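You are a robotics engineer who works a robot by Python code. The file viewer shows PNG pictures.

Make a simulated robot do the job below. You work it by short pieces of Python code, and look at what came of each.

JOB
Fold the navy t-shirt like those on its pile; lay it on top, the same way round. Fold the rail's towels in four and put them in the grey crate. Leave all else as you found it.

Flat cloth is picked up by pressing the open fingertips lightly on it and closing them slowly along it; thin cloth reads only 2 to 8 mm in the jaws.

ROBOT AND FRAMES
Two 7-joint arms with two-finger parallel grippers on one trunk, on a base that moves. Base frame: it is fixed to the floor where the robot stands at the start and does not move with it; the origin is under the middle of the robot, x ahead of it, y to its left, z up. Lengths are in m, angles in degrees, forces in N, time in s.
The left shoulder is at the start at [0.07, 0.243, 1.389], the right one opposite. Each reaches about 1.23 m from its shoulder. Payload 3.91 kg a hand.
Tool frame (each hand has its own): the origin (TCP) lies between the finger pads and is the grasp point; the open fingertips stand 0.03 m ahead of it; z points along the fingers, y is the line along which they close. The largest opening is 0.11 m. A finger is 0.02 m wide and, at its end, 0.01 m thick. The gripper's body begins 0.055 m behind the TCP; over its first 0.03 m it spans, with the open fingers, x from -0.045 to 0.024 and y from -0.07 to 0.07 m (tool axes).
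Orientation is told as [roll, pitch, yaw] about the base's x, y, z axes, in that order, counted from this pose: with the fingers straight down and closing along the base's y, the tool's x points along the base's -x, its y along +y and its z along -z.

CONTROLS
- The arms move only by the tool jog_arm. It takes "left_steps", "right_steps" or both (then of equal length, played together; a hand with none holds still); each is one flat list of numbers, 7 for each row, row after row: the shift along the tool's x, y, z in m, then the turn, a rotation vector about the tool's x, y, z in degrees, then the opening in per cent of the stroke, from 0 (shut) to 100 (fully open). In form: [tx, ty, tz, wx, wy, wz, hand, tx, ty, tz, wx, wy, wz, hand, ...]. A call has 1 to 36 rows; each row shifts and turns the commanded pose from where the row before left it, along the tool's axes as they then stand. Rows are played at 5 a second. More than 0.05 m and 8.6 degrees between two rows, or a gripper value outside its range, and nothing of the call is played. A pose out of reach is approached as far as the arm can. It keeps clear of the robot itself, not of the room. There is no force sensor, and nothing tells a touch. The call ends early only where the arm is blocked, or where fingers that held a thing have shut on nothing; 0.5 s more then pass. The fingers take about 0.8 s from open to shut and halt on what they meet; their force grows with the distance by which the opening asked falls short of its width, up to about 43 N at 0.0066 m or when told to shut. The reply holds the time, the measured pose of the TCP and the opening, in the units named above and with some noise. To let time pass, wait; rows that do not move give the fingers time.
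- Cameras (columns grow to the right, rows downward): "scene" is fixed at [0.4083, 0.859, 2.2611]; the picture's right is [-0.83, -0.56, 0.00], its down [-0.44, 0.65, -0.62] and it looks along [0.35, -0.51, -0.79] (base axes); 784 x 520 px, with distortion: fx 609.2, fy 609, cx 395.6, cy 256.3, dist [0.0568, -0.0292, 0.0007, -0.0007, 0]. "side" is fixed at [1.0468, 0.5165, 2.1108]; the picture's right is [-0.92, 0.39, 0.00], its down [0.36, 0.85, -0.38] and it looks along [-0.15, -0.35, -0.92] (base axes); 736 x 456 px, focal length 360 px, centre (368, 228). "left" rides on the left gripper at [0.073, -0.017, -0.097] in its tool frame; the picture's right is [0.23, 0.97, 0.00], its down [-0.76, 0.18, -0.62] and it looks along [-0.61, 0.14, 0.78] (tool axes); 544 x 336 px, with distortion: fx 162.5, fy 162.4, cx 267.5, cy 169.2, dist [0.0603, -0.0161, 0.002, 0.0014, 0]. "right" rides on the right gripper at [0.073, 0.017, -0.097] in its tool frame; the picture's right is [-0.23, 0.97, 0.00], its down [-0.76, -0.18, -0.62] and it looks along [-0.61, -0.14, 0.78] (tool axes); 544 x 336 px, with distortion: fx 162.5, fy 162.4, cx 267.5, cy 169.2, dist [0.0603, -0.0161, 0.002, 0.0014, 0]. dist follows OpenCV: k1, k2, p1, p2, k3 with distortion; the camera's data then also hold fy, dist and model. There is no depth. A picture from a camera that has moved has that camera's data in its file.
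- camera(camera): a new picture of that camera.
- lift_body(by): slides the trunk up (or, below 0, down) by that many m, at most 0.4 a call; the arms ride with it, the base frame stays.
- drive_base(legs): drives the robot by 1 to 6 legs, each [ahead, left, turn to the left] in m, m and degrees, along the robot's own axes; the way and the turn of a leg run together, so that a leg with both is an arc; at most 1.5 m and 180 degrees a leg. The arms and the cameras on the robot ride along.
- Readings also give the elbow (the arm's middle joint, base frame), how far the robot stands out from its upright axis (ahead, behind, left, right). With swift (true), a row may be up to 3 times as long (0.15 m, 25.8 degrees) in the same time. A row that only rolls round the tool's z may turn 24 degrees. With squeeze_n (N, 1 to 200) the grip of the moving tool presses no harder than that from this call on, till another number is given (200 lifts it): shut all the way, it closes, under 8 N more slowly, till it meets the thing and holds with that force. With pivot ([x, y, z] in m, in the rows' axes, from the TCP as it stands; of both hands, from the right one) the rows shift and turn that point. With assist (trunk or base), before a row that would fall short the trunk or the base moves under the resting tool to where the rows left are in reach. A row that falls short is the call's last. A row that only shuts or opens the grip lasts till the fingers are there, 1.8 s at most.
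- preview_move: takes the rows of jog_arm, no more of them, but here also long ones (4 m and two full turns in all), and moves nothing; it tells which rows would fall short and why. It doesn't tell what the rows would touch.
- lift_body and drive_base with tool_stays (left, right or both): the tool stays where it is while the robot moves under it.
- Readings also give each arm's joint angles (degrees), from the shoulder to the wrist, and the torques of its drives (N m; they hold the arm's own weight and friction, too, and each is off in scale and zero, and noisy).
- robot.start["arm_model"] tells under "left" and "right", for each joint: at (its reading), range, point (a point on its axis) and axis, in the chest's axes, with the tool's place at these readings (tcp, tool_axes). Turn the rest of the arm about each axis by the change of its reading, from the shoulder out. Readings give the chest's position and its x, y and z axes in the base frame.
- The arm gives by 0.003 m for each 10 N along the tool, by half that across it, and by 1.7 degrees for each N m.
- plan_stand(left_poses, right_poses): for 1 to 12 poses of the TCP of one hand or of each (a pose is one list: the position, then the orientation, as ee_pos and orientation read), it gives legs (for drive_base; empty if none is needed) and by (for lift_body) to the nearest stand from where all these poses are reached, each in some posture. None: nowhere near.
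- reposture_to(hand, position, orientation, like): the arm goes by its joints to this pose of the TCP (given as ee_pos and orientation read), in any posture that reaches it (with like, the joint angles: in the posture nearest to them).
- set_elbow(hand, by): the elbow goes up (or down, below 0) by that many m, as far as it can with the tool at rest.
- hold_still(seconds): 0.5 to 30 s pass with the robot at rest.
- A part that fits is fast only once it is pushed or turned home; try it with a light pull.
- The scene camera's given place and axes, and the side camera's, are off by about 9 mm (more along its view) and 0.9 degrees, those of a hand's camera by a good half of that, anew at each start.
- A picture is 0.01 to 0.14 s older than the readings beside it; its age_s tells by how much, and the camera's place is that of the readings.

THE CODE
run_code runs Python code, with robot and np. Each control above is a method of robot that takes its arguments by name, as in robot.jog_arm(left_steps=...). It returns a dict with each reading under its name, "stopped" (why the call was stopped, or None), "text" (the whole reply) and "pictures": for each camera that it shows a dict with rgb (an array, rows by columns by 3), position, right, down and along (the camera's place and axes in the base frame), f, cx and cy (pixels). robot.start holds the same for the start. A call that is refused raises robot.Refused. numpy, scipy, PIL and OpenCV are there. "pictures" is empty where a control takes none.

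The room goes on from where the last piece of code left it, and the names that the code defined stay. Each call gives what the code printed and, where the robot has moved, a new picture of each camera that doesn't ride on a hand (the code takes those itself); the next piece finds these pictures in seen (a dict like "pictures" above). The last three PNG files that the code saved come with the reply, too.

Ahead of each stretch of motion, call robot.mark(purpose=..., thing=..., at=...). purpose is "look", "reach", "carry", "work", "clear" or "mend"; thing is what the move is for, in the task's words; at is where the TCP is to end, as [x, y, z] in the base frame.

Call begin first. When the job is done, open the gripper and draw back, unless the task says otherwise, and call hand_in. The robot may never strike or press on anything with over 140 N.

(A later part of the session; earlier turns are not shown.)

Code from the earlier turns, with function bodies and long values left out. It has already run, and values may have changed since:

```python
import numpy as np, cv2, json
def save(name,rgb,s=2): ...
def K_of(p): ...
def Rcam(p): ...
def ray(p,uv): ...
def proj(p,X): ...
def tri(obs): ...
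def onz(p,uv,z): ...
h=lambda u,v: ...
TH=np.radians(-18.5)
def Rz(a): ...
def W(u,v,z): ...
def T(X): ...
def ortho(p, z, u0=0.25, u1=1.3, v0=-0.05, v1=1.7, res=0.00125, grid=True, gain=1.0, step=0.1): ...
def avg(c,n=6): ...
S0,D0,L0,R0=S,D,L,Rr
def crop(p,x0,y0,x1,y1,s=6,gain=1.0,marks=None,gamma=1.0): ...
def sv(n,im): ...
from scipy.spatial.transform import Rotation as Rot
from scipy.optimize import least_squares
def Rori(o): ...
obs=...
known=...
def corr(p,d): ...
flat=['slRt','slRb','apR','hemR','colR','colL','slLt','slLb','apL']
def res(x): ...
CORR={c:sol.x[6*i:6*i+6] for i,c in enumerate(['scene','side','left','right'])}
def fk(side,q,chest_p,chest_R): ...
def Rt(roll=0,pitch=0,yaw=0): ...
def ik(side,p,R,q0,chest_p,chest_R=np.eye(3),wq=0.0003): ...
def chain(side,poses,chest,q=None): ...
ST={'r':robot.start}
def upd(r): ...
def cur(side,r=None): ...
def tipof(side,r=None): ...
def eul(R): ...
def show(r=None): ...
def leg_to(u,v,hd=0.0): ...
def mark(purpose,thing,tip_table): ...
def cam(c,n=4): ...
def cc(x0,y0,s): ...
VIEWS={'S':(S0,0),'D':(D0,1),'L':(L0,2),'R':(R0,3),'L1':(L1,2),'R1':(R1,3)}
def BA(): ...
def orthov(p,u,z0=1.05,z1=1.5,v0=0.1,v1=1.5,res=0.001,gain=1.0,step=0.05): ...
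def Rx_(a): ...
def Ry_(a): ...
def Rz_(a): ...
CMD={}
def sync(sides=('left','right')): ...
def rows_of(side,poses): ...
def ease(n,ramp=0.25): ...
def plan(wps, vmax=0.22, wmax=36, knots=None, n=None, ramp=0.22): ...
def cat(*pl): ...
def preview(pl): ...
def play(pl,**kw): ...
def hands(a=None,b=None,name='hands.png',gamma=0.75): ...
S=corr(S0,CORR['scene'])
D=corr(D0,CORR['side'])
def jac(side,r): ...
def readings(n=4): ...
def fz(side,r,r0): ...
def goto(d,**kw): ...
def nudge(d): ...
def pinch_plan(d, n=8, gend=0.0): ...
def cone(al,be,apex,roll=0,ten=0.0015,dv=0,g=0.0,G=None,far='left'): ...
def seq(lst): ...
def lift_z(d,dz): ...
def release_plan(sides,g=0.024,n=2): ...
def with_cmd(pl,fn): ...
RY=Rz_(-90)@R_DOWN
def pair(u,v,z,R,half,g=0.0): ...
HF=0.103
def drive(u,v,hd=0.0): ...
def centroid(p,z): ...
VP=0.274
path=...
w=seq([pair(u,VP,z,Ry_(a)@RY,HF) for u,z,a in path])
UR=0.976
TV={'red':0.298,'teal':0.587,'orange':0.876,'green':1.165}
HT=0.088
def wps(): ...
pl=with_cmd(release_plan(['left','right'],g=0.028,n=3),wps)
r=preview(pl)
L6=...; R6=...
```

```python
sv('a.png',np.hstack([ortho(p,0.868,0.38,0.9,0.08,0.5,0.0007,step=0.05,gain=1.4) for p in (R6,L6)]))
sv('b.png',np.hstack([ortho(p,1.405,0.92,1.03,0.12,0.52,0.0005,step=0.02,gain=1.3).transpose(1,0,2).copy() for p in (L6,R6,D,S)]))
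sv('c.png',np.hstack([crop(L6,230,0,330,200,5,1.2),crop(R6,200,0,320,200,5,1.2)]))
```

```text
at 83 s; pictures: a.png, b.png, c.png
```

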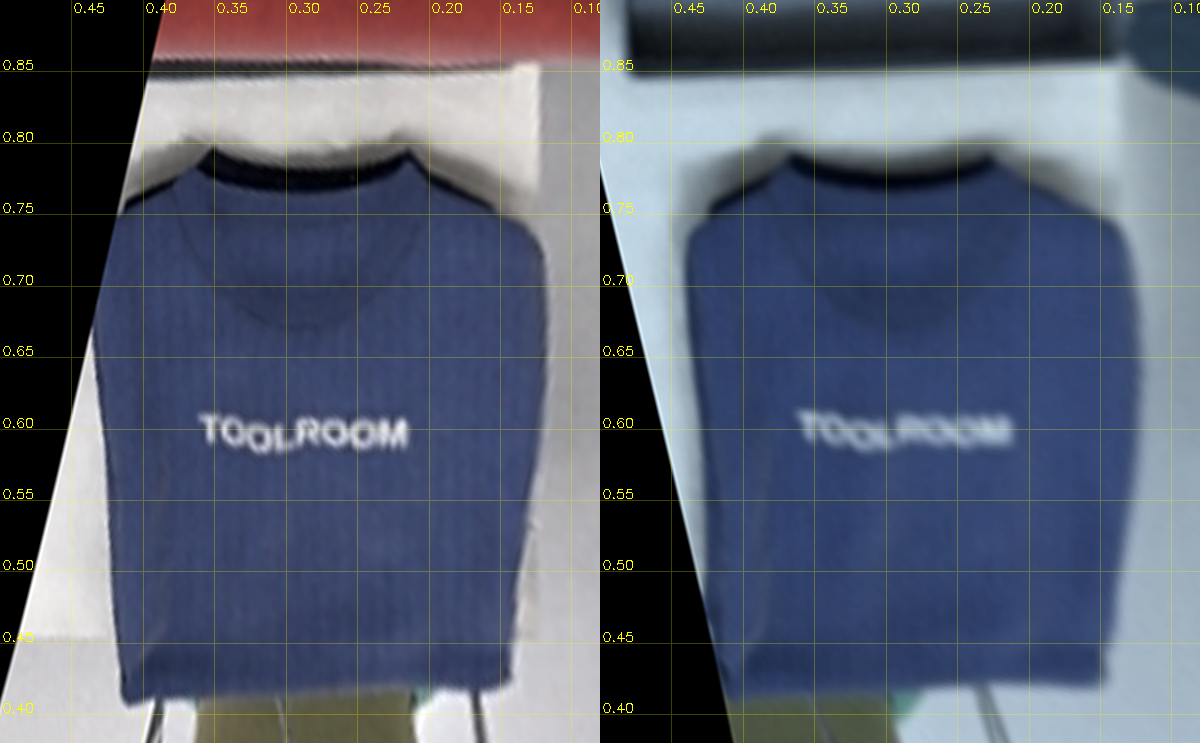

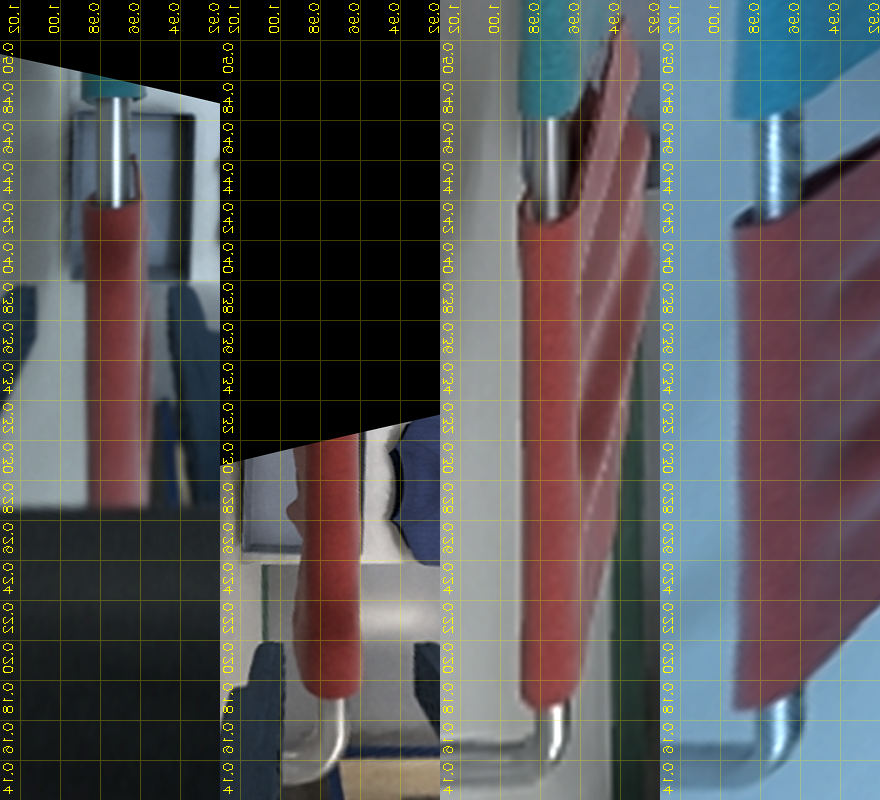

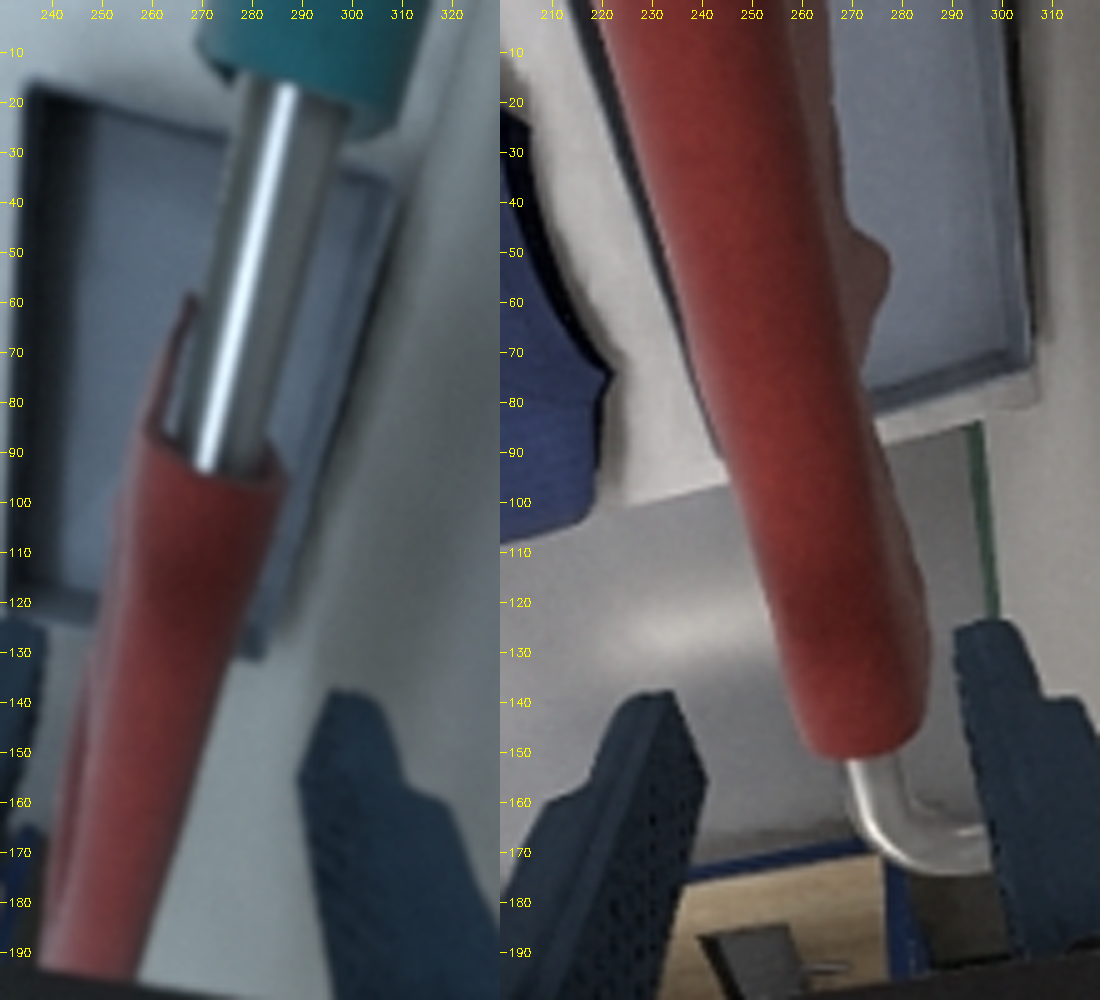

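```python
ims=[]
for s,p in (('left',L6),('right',R6)):
    P,R=cur(s); g=ST['r'][s+'_grip_width']
    pts=[W(*(P+R@np.array([x,y*g/2,z]))) for x in(-.01,.01) for y in(-1,1) for z in (0.03,0.0)]
    ims.append(crop(p,210,105,330,205,6,1.5,proj(p,pts),gamma=0.8))
sv('a.png',np.hstack(ims))
```

```text
at 83 s; pictures: a.png
```

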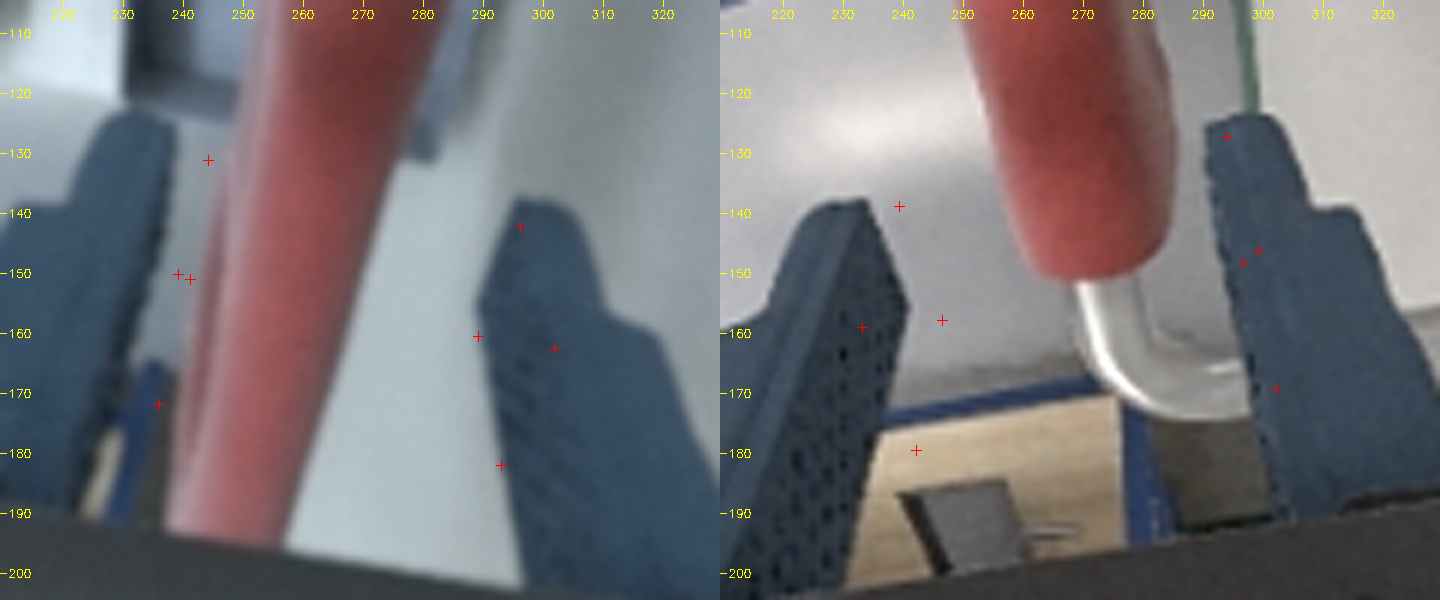

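```python
def uncorr(p,d):
    R=Rot.from_rotvec(d[3:]).as_matrix().T@Rcam(p); q=dict(p); q['position']=p['position']-R.T@d[:3]; q['right'],q['down'],q['along']=R; return q
L6r,R6r=uncorr(L6,CORR['left']),uncorr(R6,CORR['right'])
# hand cameras in the tool frame, from the told places
def toolcam(p,side,r):
    P=np.array(r[side+'_ee_pos']); R=Rori(r[side+'_orientation']); q=dict(p)
    q['position']=R.T@(p['position']-P); q['right'],q['down'],q['along']=Rcam(p)@R; return q
tl,tr_=toolcam(L6r,'left',ST['r']),toolcam(R6r,'right',ST['r'])
tl0,tr0=toolcam(L0,'left',robot.start),toolcam(R0,'right',robot.start)
for q in (tl,tl0,tr_,tr0): print(q['position'],q['along'])
TC={2:dict(tl,position=np.array([.073,-.017,-.097])),3:dict(tr_,position=np.array([.073,.017,-.097]))}
fing=[(2,.11,1,-1,(198.3,115.9)),(2,.11,-1,-1,(199.1,137.1)),(3,.11,1,1,(331.3,116.1)),(3,.11,-1,1,(331.1,139.5)),(3,.11,1,-1,(199.1,144.9)),(3,.11,-1,-1,(208.7,161.1)),
(2,.046,1,-1,(238.7,125.3)),(2,.046,1,1,(295,137.8)),(2,.046,-1,1,(289,155.5)),(3,.0464,1,-1,(233.7,137.5)),(3,.0464,-1,-1,(241,156)),(3,.0464,1,1,(290.3,125))]
a=cc(230,0,5); b=cc(200,0,5); dd=cc(260,260,4)
def edge_px(p,uc,v,z,du=0.02):
    us=np.linspace(uc-du,uc+du,161); uv=proj(p,np.array([W(u,v,z) for u in us])).astype(np.float32)
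    return us,cv2.remap(p['rgb'],uv[:,0][None],uv[:,1][None],cv2.INTER_CUBIC)[0].astype(float),uv
VIEWS['L6']=(L6r,2); VIEWS['R6']=(R6r,3)
# rail centre-line pixels (midway between the two outlines)
railpx=[('L6',a((232+341)/2,135)),('L6',a((188+272)/2,390)),('R6',b((847+900)/2-500,775)),('R6',b((614+787)/2-500,10)),('D',dd((106+157)/2,285)),('D',cc(280,280,5)((34+94)/2,255))]
for c,(v,z) in [('S',(0.44,1.403)),('S',(0.73,1.403)),('S',(1.02,1.403))]: pass
sv('a.png',np.hstack([crop(S0,320,118,360,150,12,1.4),crop(S0,190,180,230,212,12,1.4),crop(S0,36,250,76,282,12,1.4)]))
sv('b.png',np.hstack([crop(D0,278,180,308,212,12,1.4),crop(D0,278,312,308,344,12,1.4)]))
```

```text
[ 0.0739 -0.0168 -0.0973] [-0.6063  0.144   0.7821]
[ 0.0723 -0.0161 -0.0975] [-0.607   0.1426  0.7818]
[ 0.0737  0.0166 -0.0972] [-0.6062 -0.139   0.783 ]
[ 0.0729  0.0178 -0.0972] [-0.6076 -0.1395  0.7819]
at 83 s; pictures: a.png, b.png
```

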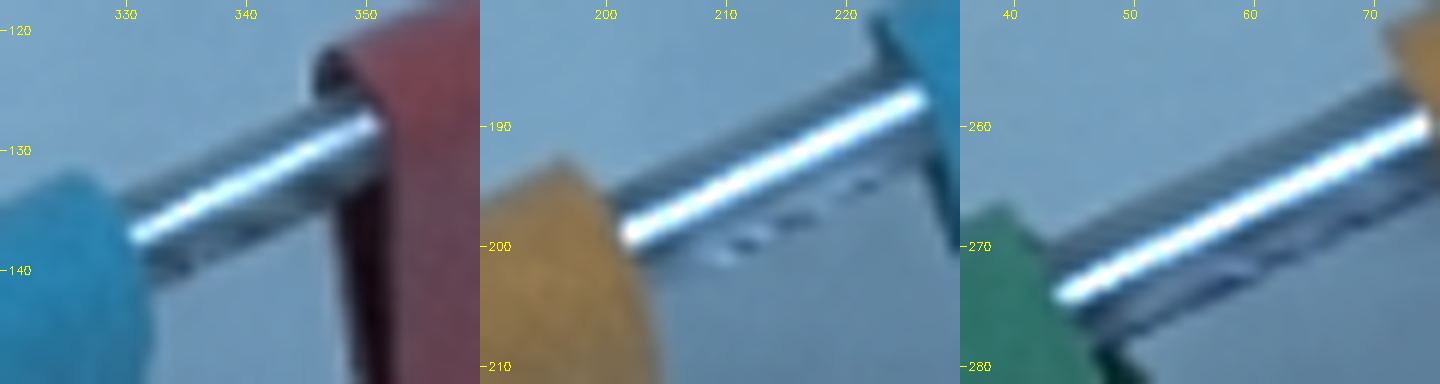

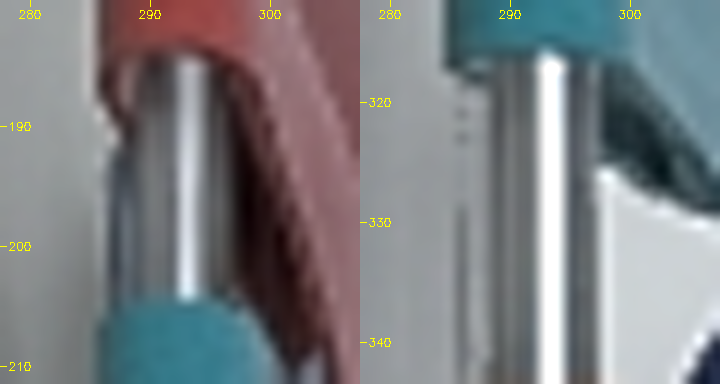

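```python
railpx=[('L6',a((232+341)/2,135)),('L6',a((188+272)/2,390)),('R6',b((847+900)/2-500,775)),('R6',b((614+787)/2-500,10)),('D',(292.8,198)),('D',(292.85,333)),('S',(340,133.2)),('S',(213,194.6)),('S',(58,268.5))]
def BA2():
    names=[n for n in obs if not n.startswith('rail')]; X0=np.array([tri([(VIEWS[c][0],uv) for c,uv in obs[n].items()])[0] for n in names])
    def res(x):
        cs={c:corr(p,x[6*i:6*i+6]) for c,(p,i) in VIEWS.items()}
        X=x[31:].reshape(-1,3); zt=x[24]; e,ex,ez=x[25:28]; u0,sl,zr=x[28:31]; r=[(zt-0.8195)/0.001,e/0.002,ex/0.001,ez/0.001]
        for n,P in zip(names,X):
            for c,uv in obs[n].items(): r+=list((proj(cs[c],P)[0]-uv)/(1.5 if c in('L2','R2') else 0.8 if n[:2] in('cr','pc') else 0.45))
            if n in flat: r.append((P[2]-zt-0.003)/0.001)
            if n=='tabFR': r.append((P[2]-zt)/0.001)
        for c,P,uv in known: r+=list((proj(cs[c],P)[0]-uv)/1.0)
        for i,g,sx,sy,uv in fing: r+=list((proj(corr(TC[i],x[6*i:6*i+6]),[sx*(.01+ex),sy*(g/2+e),.03+ez])[0]-uv)/0.8)
        A=W(u0,0.3,zr); dv=W(sl,1,0); dv/=np.linalg.norm(dv)
        for c,uv in railpx:
            o,v=ray(cs[c],uv); n=np.cross(v,dv); r.append((A-o)@n/np.linalg.norm(n)/0.0008)
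        for i in range(4):
            k=1 if i<2 else 0.55
            r+=list(x[6*i:6*i+3]/(k*np.array([.005,.005,.008])))+list(x[6*i+3:6*i+6]/(k*np.radians(.55)))
        return np.array(r)
    x0=np.r_[np.zeros(24),0.82,0,0,0,0.976,0,1.403,X0.ravel()]
    sol=least_squares(res,x0,x_scale='jac')
    print(sol.cost,len(sol.fun)-len(x0))
    sd=np.sqrt(np.diag(np.linalg.inv(sol.jac.T@sol.jac))); print(sol.x[24:31],sd[24:31])
    for i,c in enumerate(['scene','side','left','right']): CORR[c]=sol.x[6*i:6*i+6]; print(c,CORR[c][:3],np.degrees(CORR[c][3:]))
    for n,P in zip(names,sol.x[31:].reshape(-1,3)): print(n,T(P))
    print(sol.fun[-24-len(railpx):-24].round(1))
    return sol.x
xs=BA2()
S,D=corr(S0,CORR['scene']),corr(D0,CORR['side']); L6,R6=corr(L6r,CORR['left']),corr(R6r,CORR['right'])
sv('b.png',np.vstack([ortho(p,xs[30]+0.004,0.94,1.01,0.12,0.52,0.0004,step=0.01,gain=1.3) for p in (L6,R6,D)]))
```

```text
34.2582674037306 128
[ 0.8195  0.0014 -0.0003  0.0003  0.9775  0.0029  1.4004] [0.0008 0.0004 0.0002 0.0009 0.0004 0.0025 0.0018]
scene [-0.0056 -0.0001 -0.0008] [ 0.4831 -0.0725  0.0403]
side [-0.0069  0.001  -0.0066] [ 0.1319  0.2989 -0.3315]
left [0.0027 0.0044 0.0025] [-0.226   0.4248  0.0593]
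right [0.0044 0.0036 0.0044] [-0.043  0.61   0.279]
slRt [0.9373 0.5323 0.8226]
slRb [0.8036 0.616  0.8228]
apR [0.8249 0.6638 0.822 ]
hemR [0.4093 0.666  0.8222]
colR [1.1114 0.8338 0.8223]
colL [1.1124 0.9886 0.8225]
slLt [0.9401 1.2922 0.8231]
slLb [0.8065 1.209  0.8228]
apL [0.8269 1.1617 0.8222]
tabFR [0.4168 0.1111 0.8196]
crFL [1.0843 0.4822 0.9053]
crNL [0.8552 0.4746 0.9023]
crNR [0.8658 0.1433 0.9049]
crFR [1.0984 0.1487 0.9013]
pcR [0.7846 0.2081 0.8392]
pcL [0.7819 0.3553 0.8377]
[ 0.5  0.   0.7 -1.3  0.1  0.  -0.2  0.1 -0. ]
at 83 s; pictures: b.png
```

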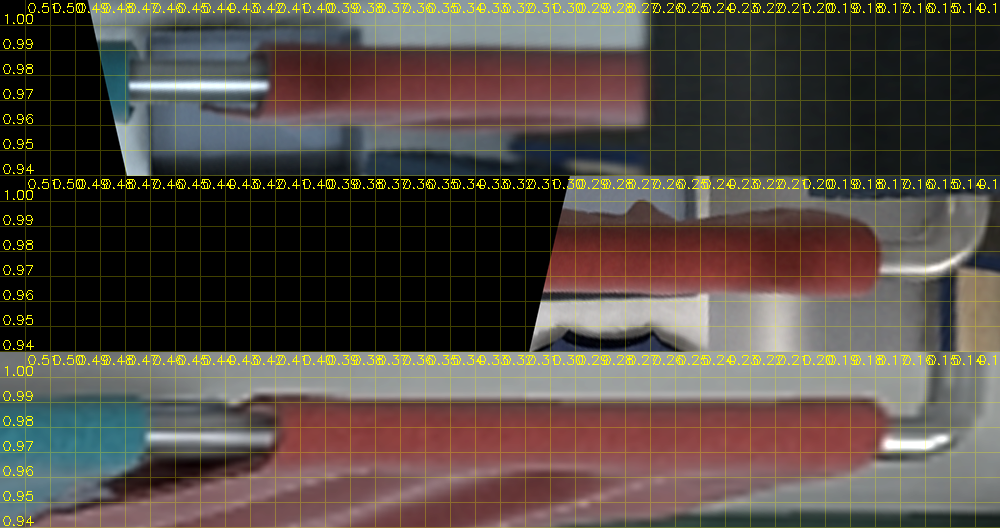

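```python
def trim(k=0.8,sides=('left','right')):
    for s in sides: CMD[s]=(CMD[s][0]+k*(tipof(s)-CMD[s][0]),CMD[s][1],CMD[s][2])
trim()
ZR=1.400; TV={'red':0.300,'teal':0.589,'orange':0.878,'green':1.167}
def urail(v): return 0.9775+0.003*(v-0.3)
vc=TV['red']
mark('reach','red towel',(urail(vc),vc-HT,ZR+0.026))
p1=plan(seq([pair(urail(vc),vc,ZR-0.004,RY,HT,0.046)]),vmax=0.07)
pl=with_cmd(p1,lambda:seq([pair(urail(vc),vc,ZR-0.004,RY,HT,0.0)]*2))
r0=ST['r']; r=play(pl,squeeze_n=10); show(); hands()
```

```text
left tip [0.9784 0.3877 1.3958] err mm [ 0.9 -0.3 -0.2] rot err 0.4 grip 0.0238 elbow [0.59 0.72 1.56]
right tip [0.9774 0.2119 1.3958] err mm [-0.1 -0.1 -0.2] rot err 0.2 grip 0.0246 elbow [ 0.6  -0.13  1.53]
left tip [0.9784 0.3877 1.3958] eul [  0.2  -0.3 -90.1] grip 0.0238 q [109.8, 24.7, -97.1, 70.7, 106.1, -96.3, -43.8] tq [58.22, -1.76, 17.33, -4.92, 0.67, -0.65, 0.04] elbow [0.59 0.72 1.56]
right tip [0.9774 0.2119 1.3958] eul [ -0.2   0.  -89.9] grip 0.0246 q [106.5, 22.1, -91.2, 69.1, -77.8, 99.6, -42.7] tq [55.61, -3.61, 18.59, -5.06, -0.52, 0.06, 0.61] elbow [ 0.6  -0.13  1.53]
t 86.7 base [0.0369 0.2888] -0.1999999999999993 chest [0.0563 0.291  1.3877]
at 87 s; pictures: scene, side, hands.png
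```

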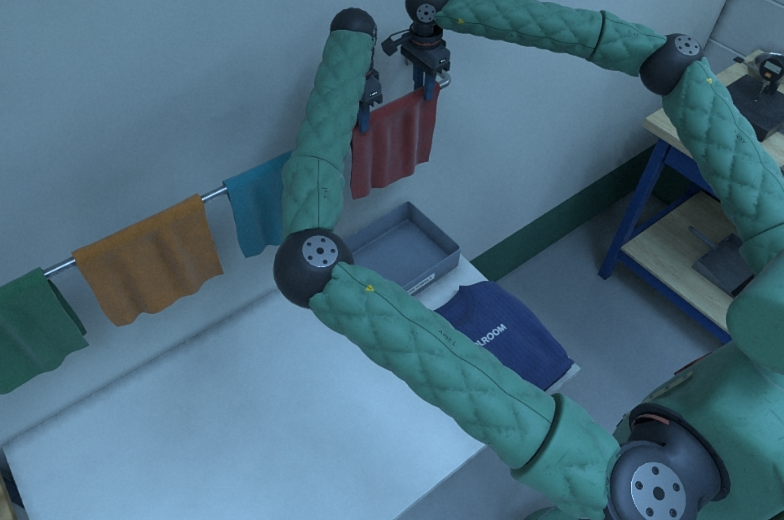

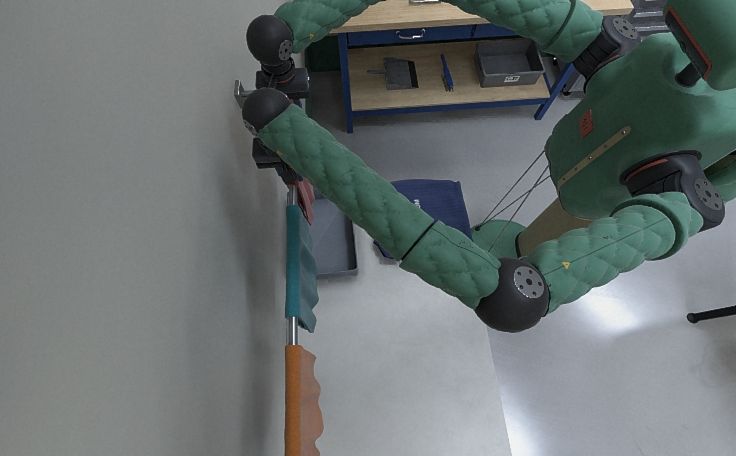

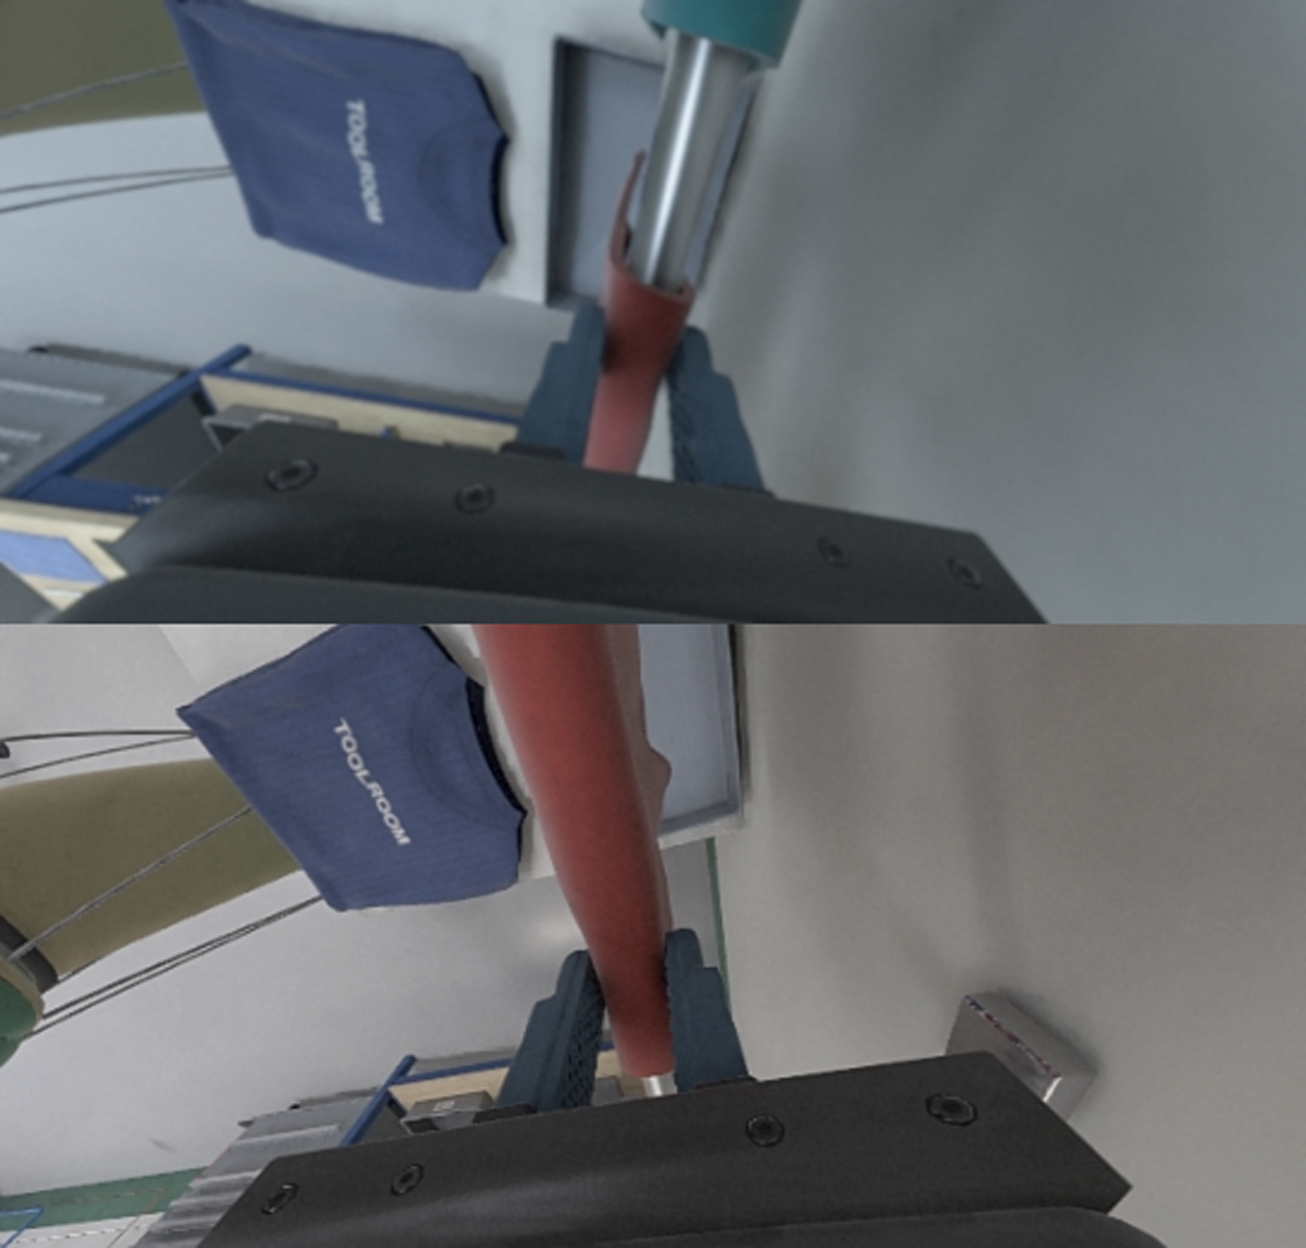

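```python
zs=[-0.001,0.002,0.0045,0.0065,0.0085,0.010,0.0112,0.012,0.0125,0.0125]
r=play(seq([pair(urail(vc),vc,ZR+z,RY,HT,0.0) for z in zs])); show(); hands()
```

```text
left tip [0.9775 0.3876 1.4134] err mm [-0.  -0.4  0.9] rot err 0.1 grip 0.009 elbow [0.59 0.72 1.56]
right tip [0.9776 0.2121 1.412 ] err mm [ 0.1  0.1 -0.5] rot err 0.2 grip 0.0137 elbow [ 0.6  -0.12  1.54]
left tip [0.9775 0.3876 1.4134] eul [  0.1   0.  -90. ] grip 0.009 q [110.5, 24.1, -96.5, 69.5, 106.2, -97.8, -44.2] tq [54.78, -3.19, 15.22, -5.01, 0.4, 0.03, -0.03] elbow [0.59 0.72 1.56]
right tip [0.9776 0.2121 1.412 ] eul [ -0.2   0.  -90.1] grip 0.0137 q [107.2, 21.6, -90.9, 67.8, -77.5, 100.6, -43.0] tq [55.25, -6.76, 19.37, -3.45, -0.03, 0.04, 0.52] elbow [ 0.6  -0.12  1.54]
t 89.1 base [0.0368 0.2888] -0.1999999999999993 chest [0.0547 0.2909 1.3877]
at 90 s; pictures: scene, side, hands.png
```

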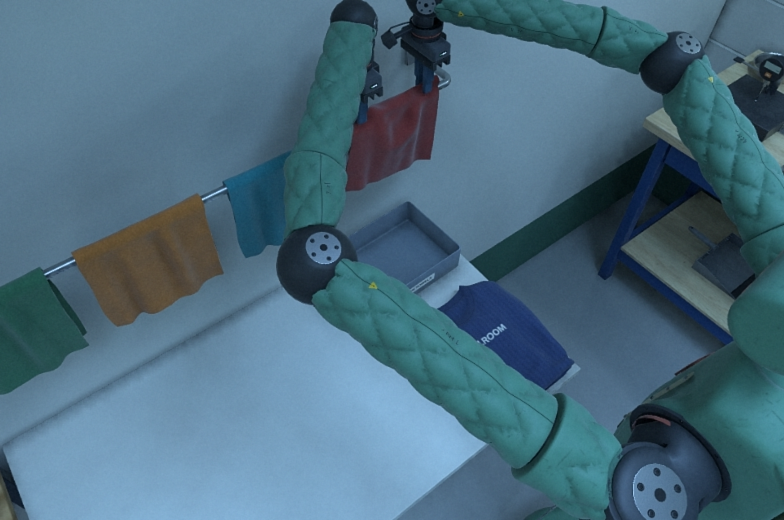

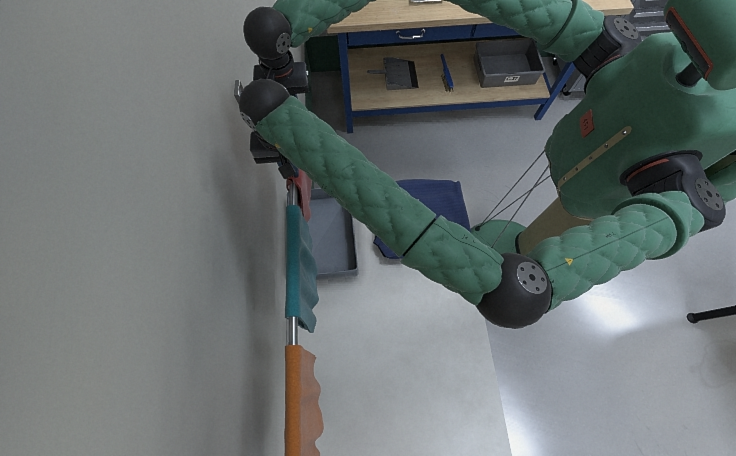

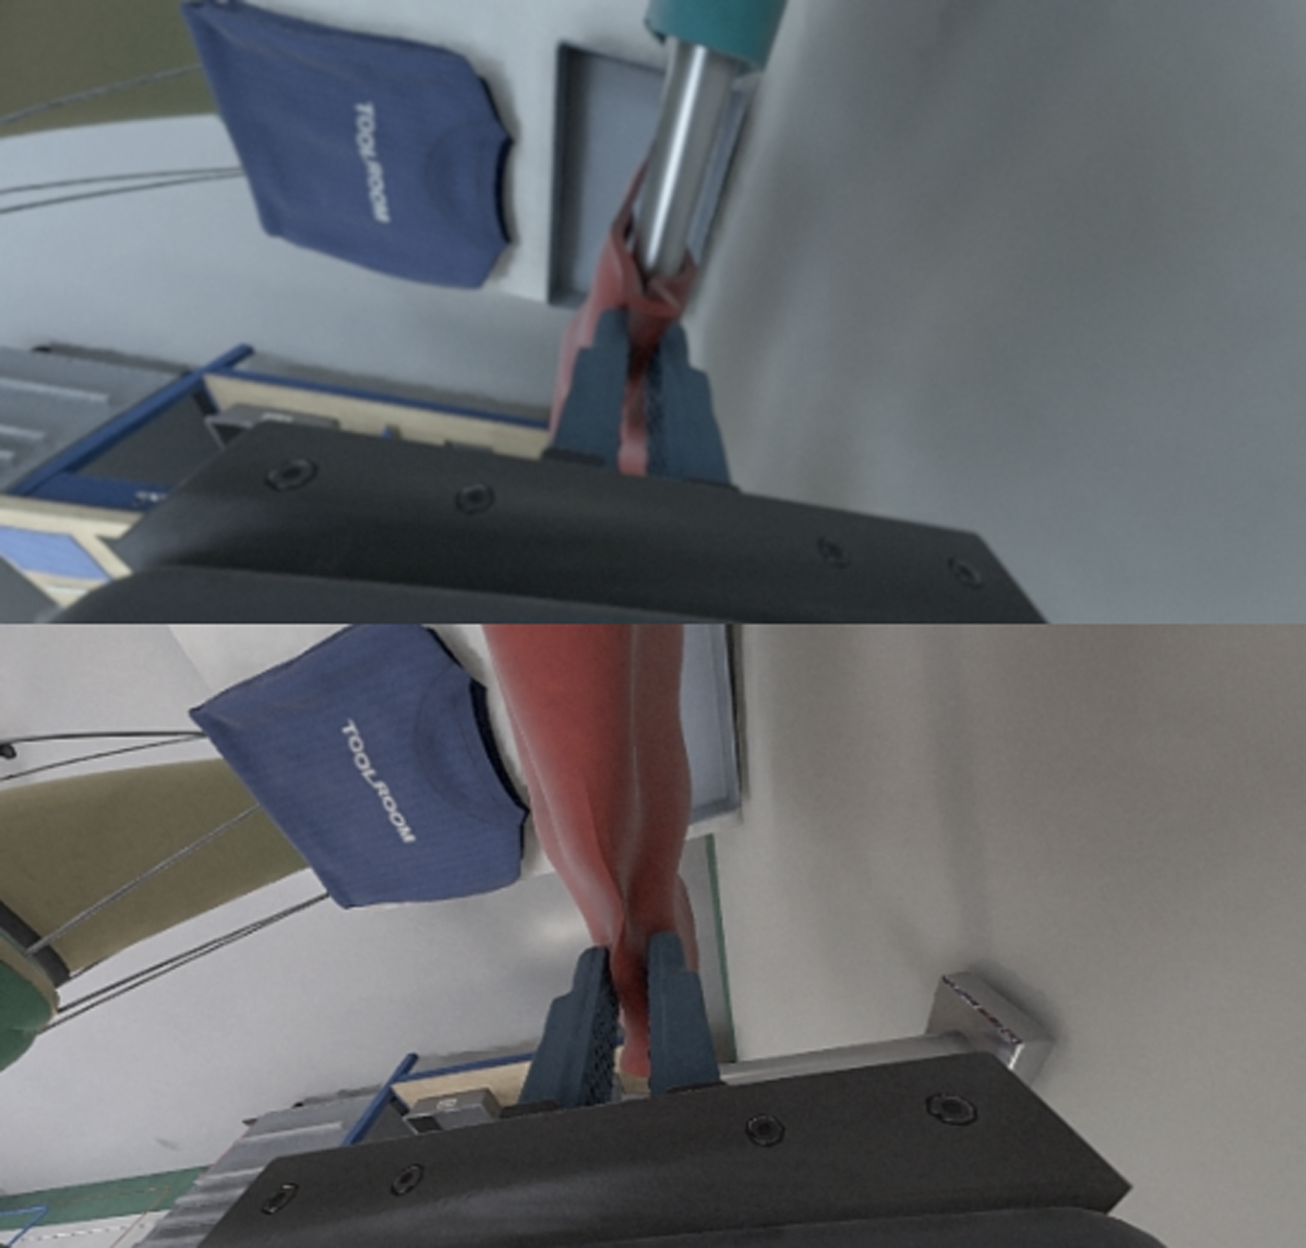

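```python
r=play(seq([pair(urail(vc),vc,ZR+z,RY,HT,0.0) for z in [0.013,0.014,0.015,0.017,0.021,0.028]]),squeeze_n=200); hands()
```

```text
left tip [0.9764 0.3883 1.4283] err mm [-1.1  0.3  0.3] rot err 0.1 grip 0.0047 elbow [0.59 0.71 1.57]
right tip [0.9762 0.2118 1.4285] err mm [-1.3 -0.2  0.5] rot err 0.3 grip 0.0051 elbow [ 0.6  -0.12  1.55]
at 94 s; pictures: scene, side, hands.png
```

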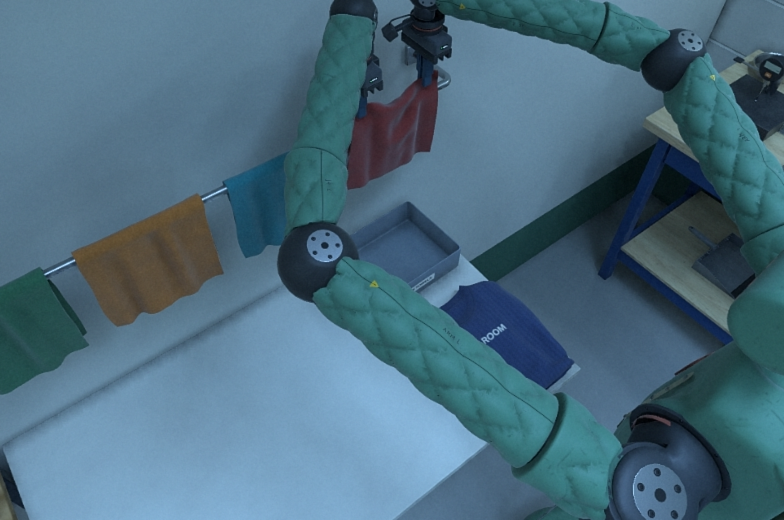

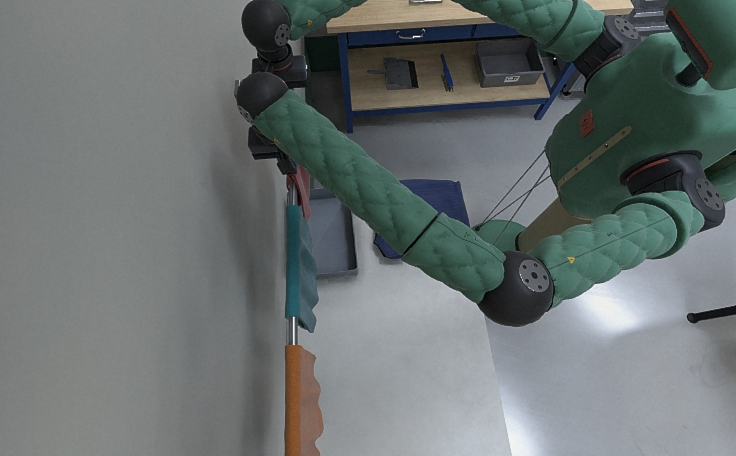

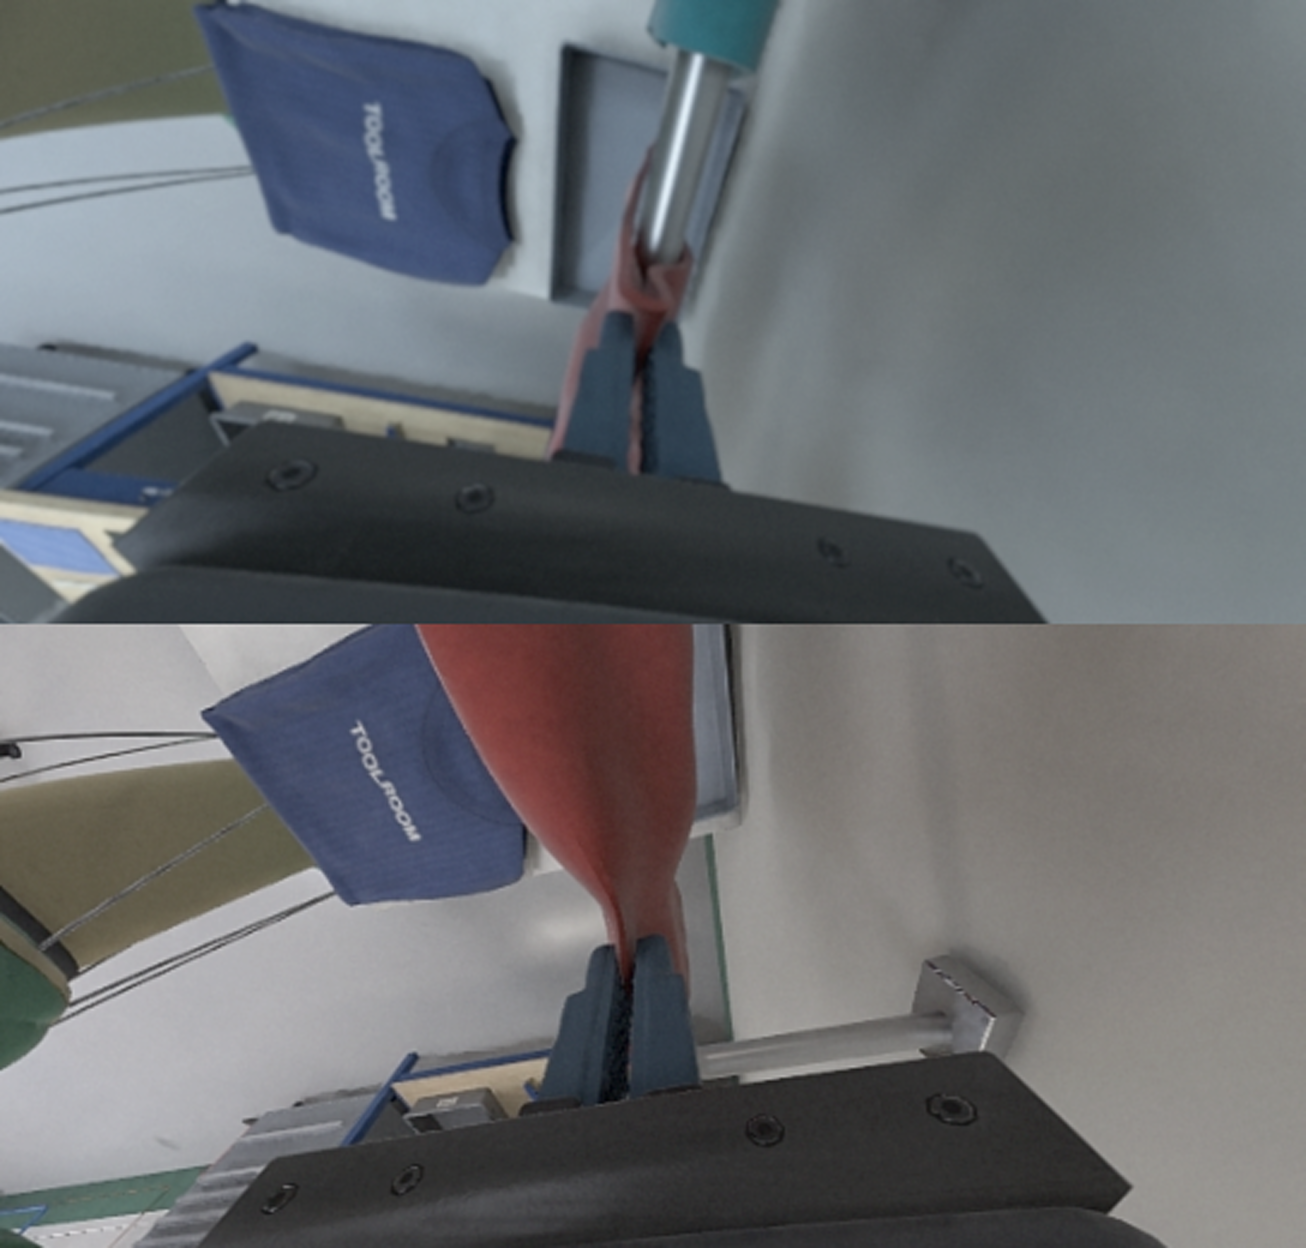

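```python
def pairp(u,v,z,phi,half,tilt=0,g=0.0):
    # two hands on a line; phi turns the line about the vertical; tilt leans both about the line
    Q=Rz_(phi); R=Q@Ry_(tilt)@RY; c=np.array([u,v,z]); d=Q@np.array([0,half,0])
    return {'left':(c+d,R,g),'right':(c-d,R,g)}
H2=HT+0.004
w=seq([pairp(0.97,vc,1.48,0,H2),pairp(0.90,vc,1.555,0,H2),pairp(0.79,vc,1.54,3,H2),pairp(0.715,vc-0.01,1.38,45,H2),pairp(0.70,vc-0.02,1.17,90,H2)])
pl=plan(w,vmax=0.2); print(len(pl['left'])); r=preview(pl)
if 'every row' in r['text']:
    mark('carry','red towel',(0.79,vc-0.02,1.20))
    play(pl); hands()
    S2,D2=cam('scene'),cam('side')
    sv('a.png',np.hstack([crop(S2,400,170,560,370,4,1.3,gamma=0.7),crop(D2,330,130,490,330,4,1.2,gamma=0.7)]))
```

```text
23
every row is in reach
left tip [0.6068 0.2801 1.1705] err mm [-1.2  0.1  0.5] rot err 0.3 grip 0.0047 elbow [0.57 0.75 1.58]
right tip [0.7914 0.2814 1.1701] err mm [-0.6  1.4  0.1] rot err 0.2 grip 0.0047 elbow [ 0.59 -0.18  1.43]
at 100 s; pictures: scene, side, hands.png, a.png
```

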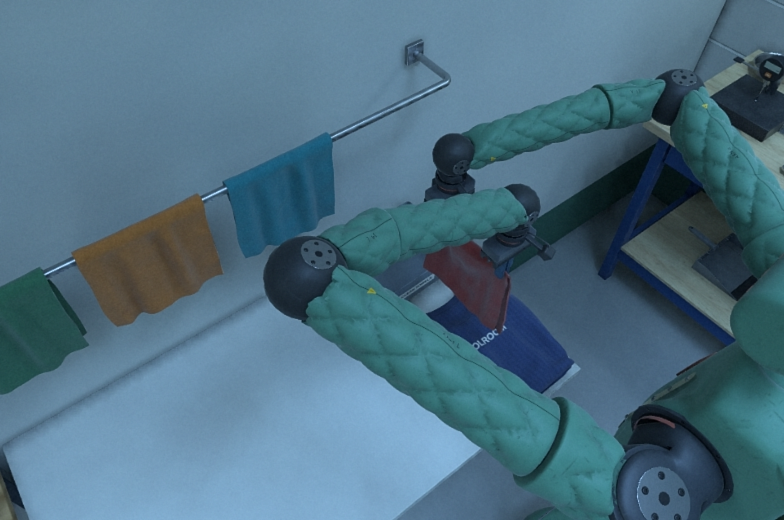

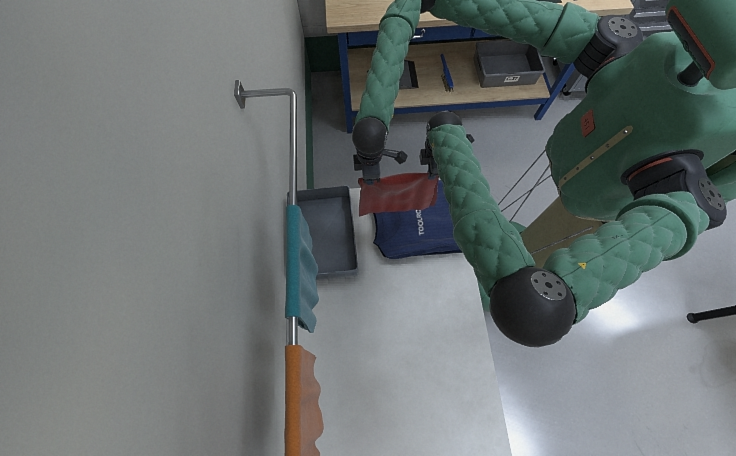

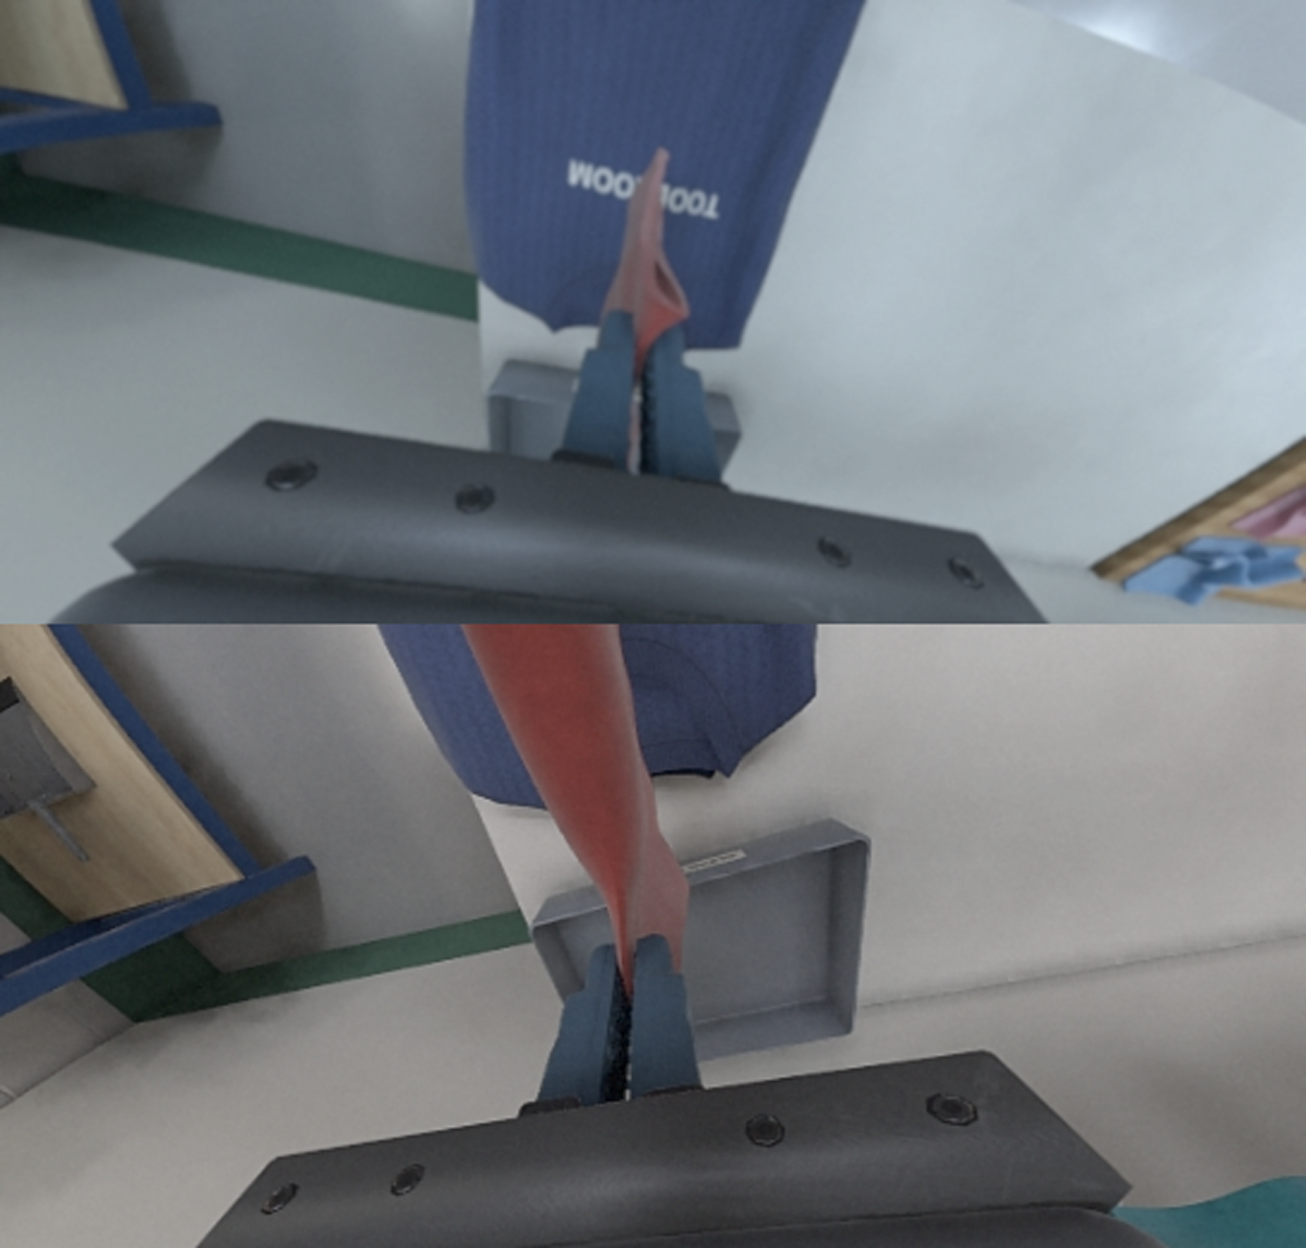

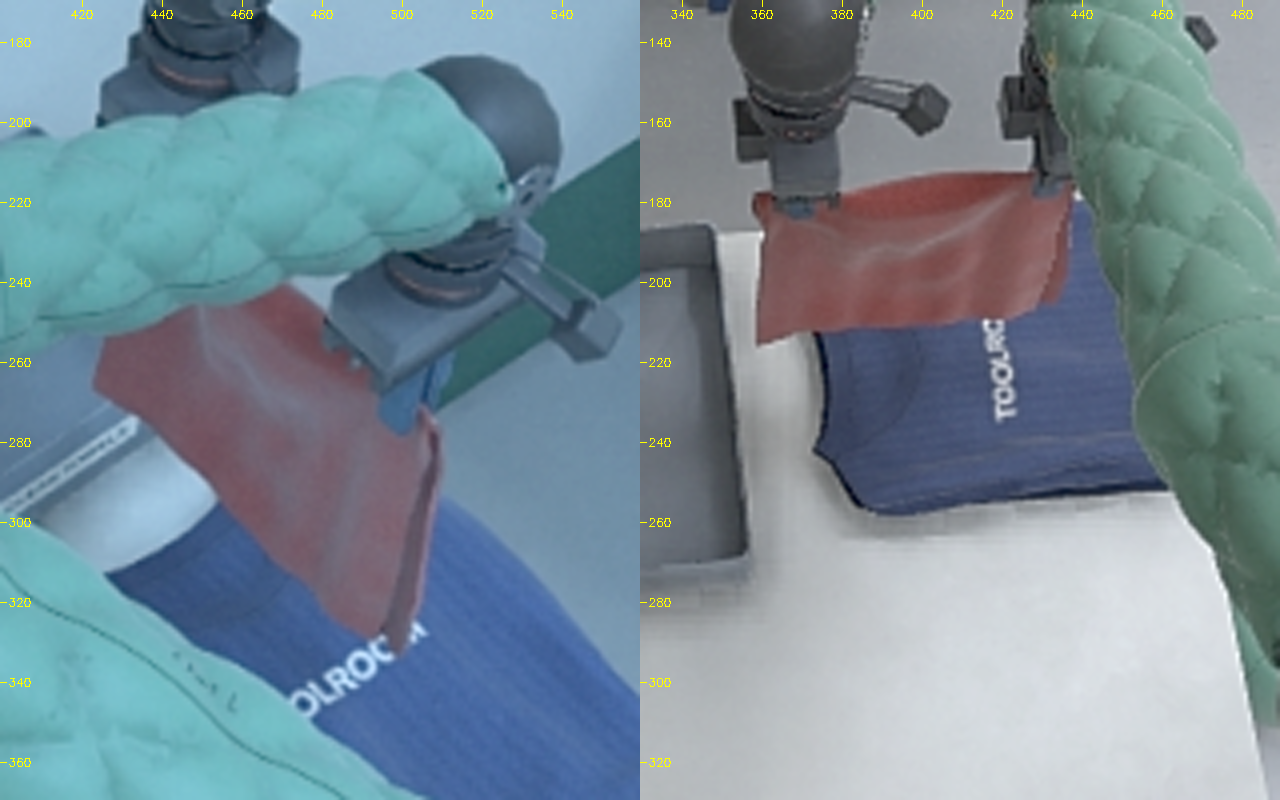

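```python
mark('carry','red towel',(0.855,0.55,1.20))
r=drive(0.10,0.555)
S2,D2,L7=cam('scene'),cam('side'),cam('left')
def orthou(p,v,u0=0.5,u1=1.0,z0=0.8,z1=1.25,res=0.001,gain=1.3,step=0.05):
    zs=np.arange(z1,z0,-res); us=np.arange(u1,u0,-res); U,Z=np.meshgrid(us,zs)
    X=np.stack([U.ravel(),np.full(U.size,v),Z.ravel()],1)@Rz(TH).T; uv=proj(p,X).astype(np.float32)
    im=cv2.remap(p['rgb'],uv[:,0].reshape(U.shape),uv[:,1].reshape(U.shape),cv2.INTER_CUBIC); im=np.clip(im*gain,0,255).astype(np.uint8)
    for z in np.arange(z0,z1,step):
        y=int(round((z1-z)/res)); cv2.line(im,(0,y),(im.shape[1],y),(200,200,80),1); cv2.putText(im,f'{z:.2f}',(2,y-2),0,0.4,(255,255,0),1)
    for u in np.arange(u0,u1,step):
        x=int(round((u1-u)/res)); cv2.putText(im,f'{u:.2f}',(x,12),0,0.4,(255,255,0),1)
    return im
vv=(tipof('left')[1]+tipof('right')[1])/2
sv('a.png',np.hstack([orthou(S2,vv),orthou(D2,vv),orthou(L7,vv)]))
```

```text
left tip [0.6736 0.5471 1.1699] eul [ 0.1  0.2 -0. ] grip 0.0047 q [113.7, 27.3, -113.9, 125.2, 100.5, -68.4, 92.0] tq [44.68, -2.73, 16.34, -4.58, 0.18, 0.24, 0.04] elbow [0.64 1.01 1.58]
right tip [0.8582 0.5488 1.1695] eul [0.1 0.2 0.2] grip 0.0047 q [95.4, 28.7, -95.8, 102.3, -86.5, 85.6, -107.4] tq [48.61, -4.01, 19.94, -1.02, -0.35, 0.0, 0.49] elbow [0.66 0.08 1.43]
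t 102.7 base [0.1022 0.5582] -0.3000000000000007 chest [0.1192 0.557  1.3887]
at 105 s; pictures: scene, side, a.png
```

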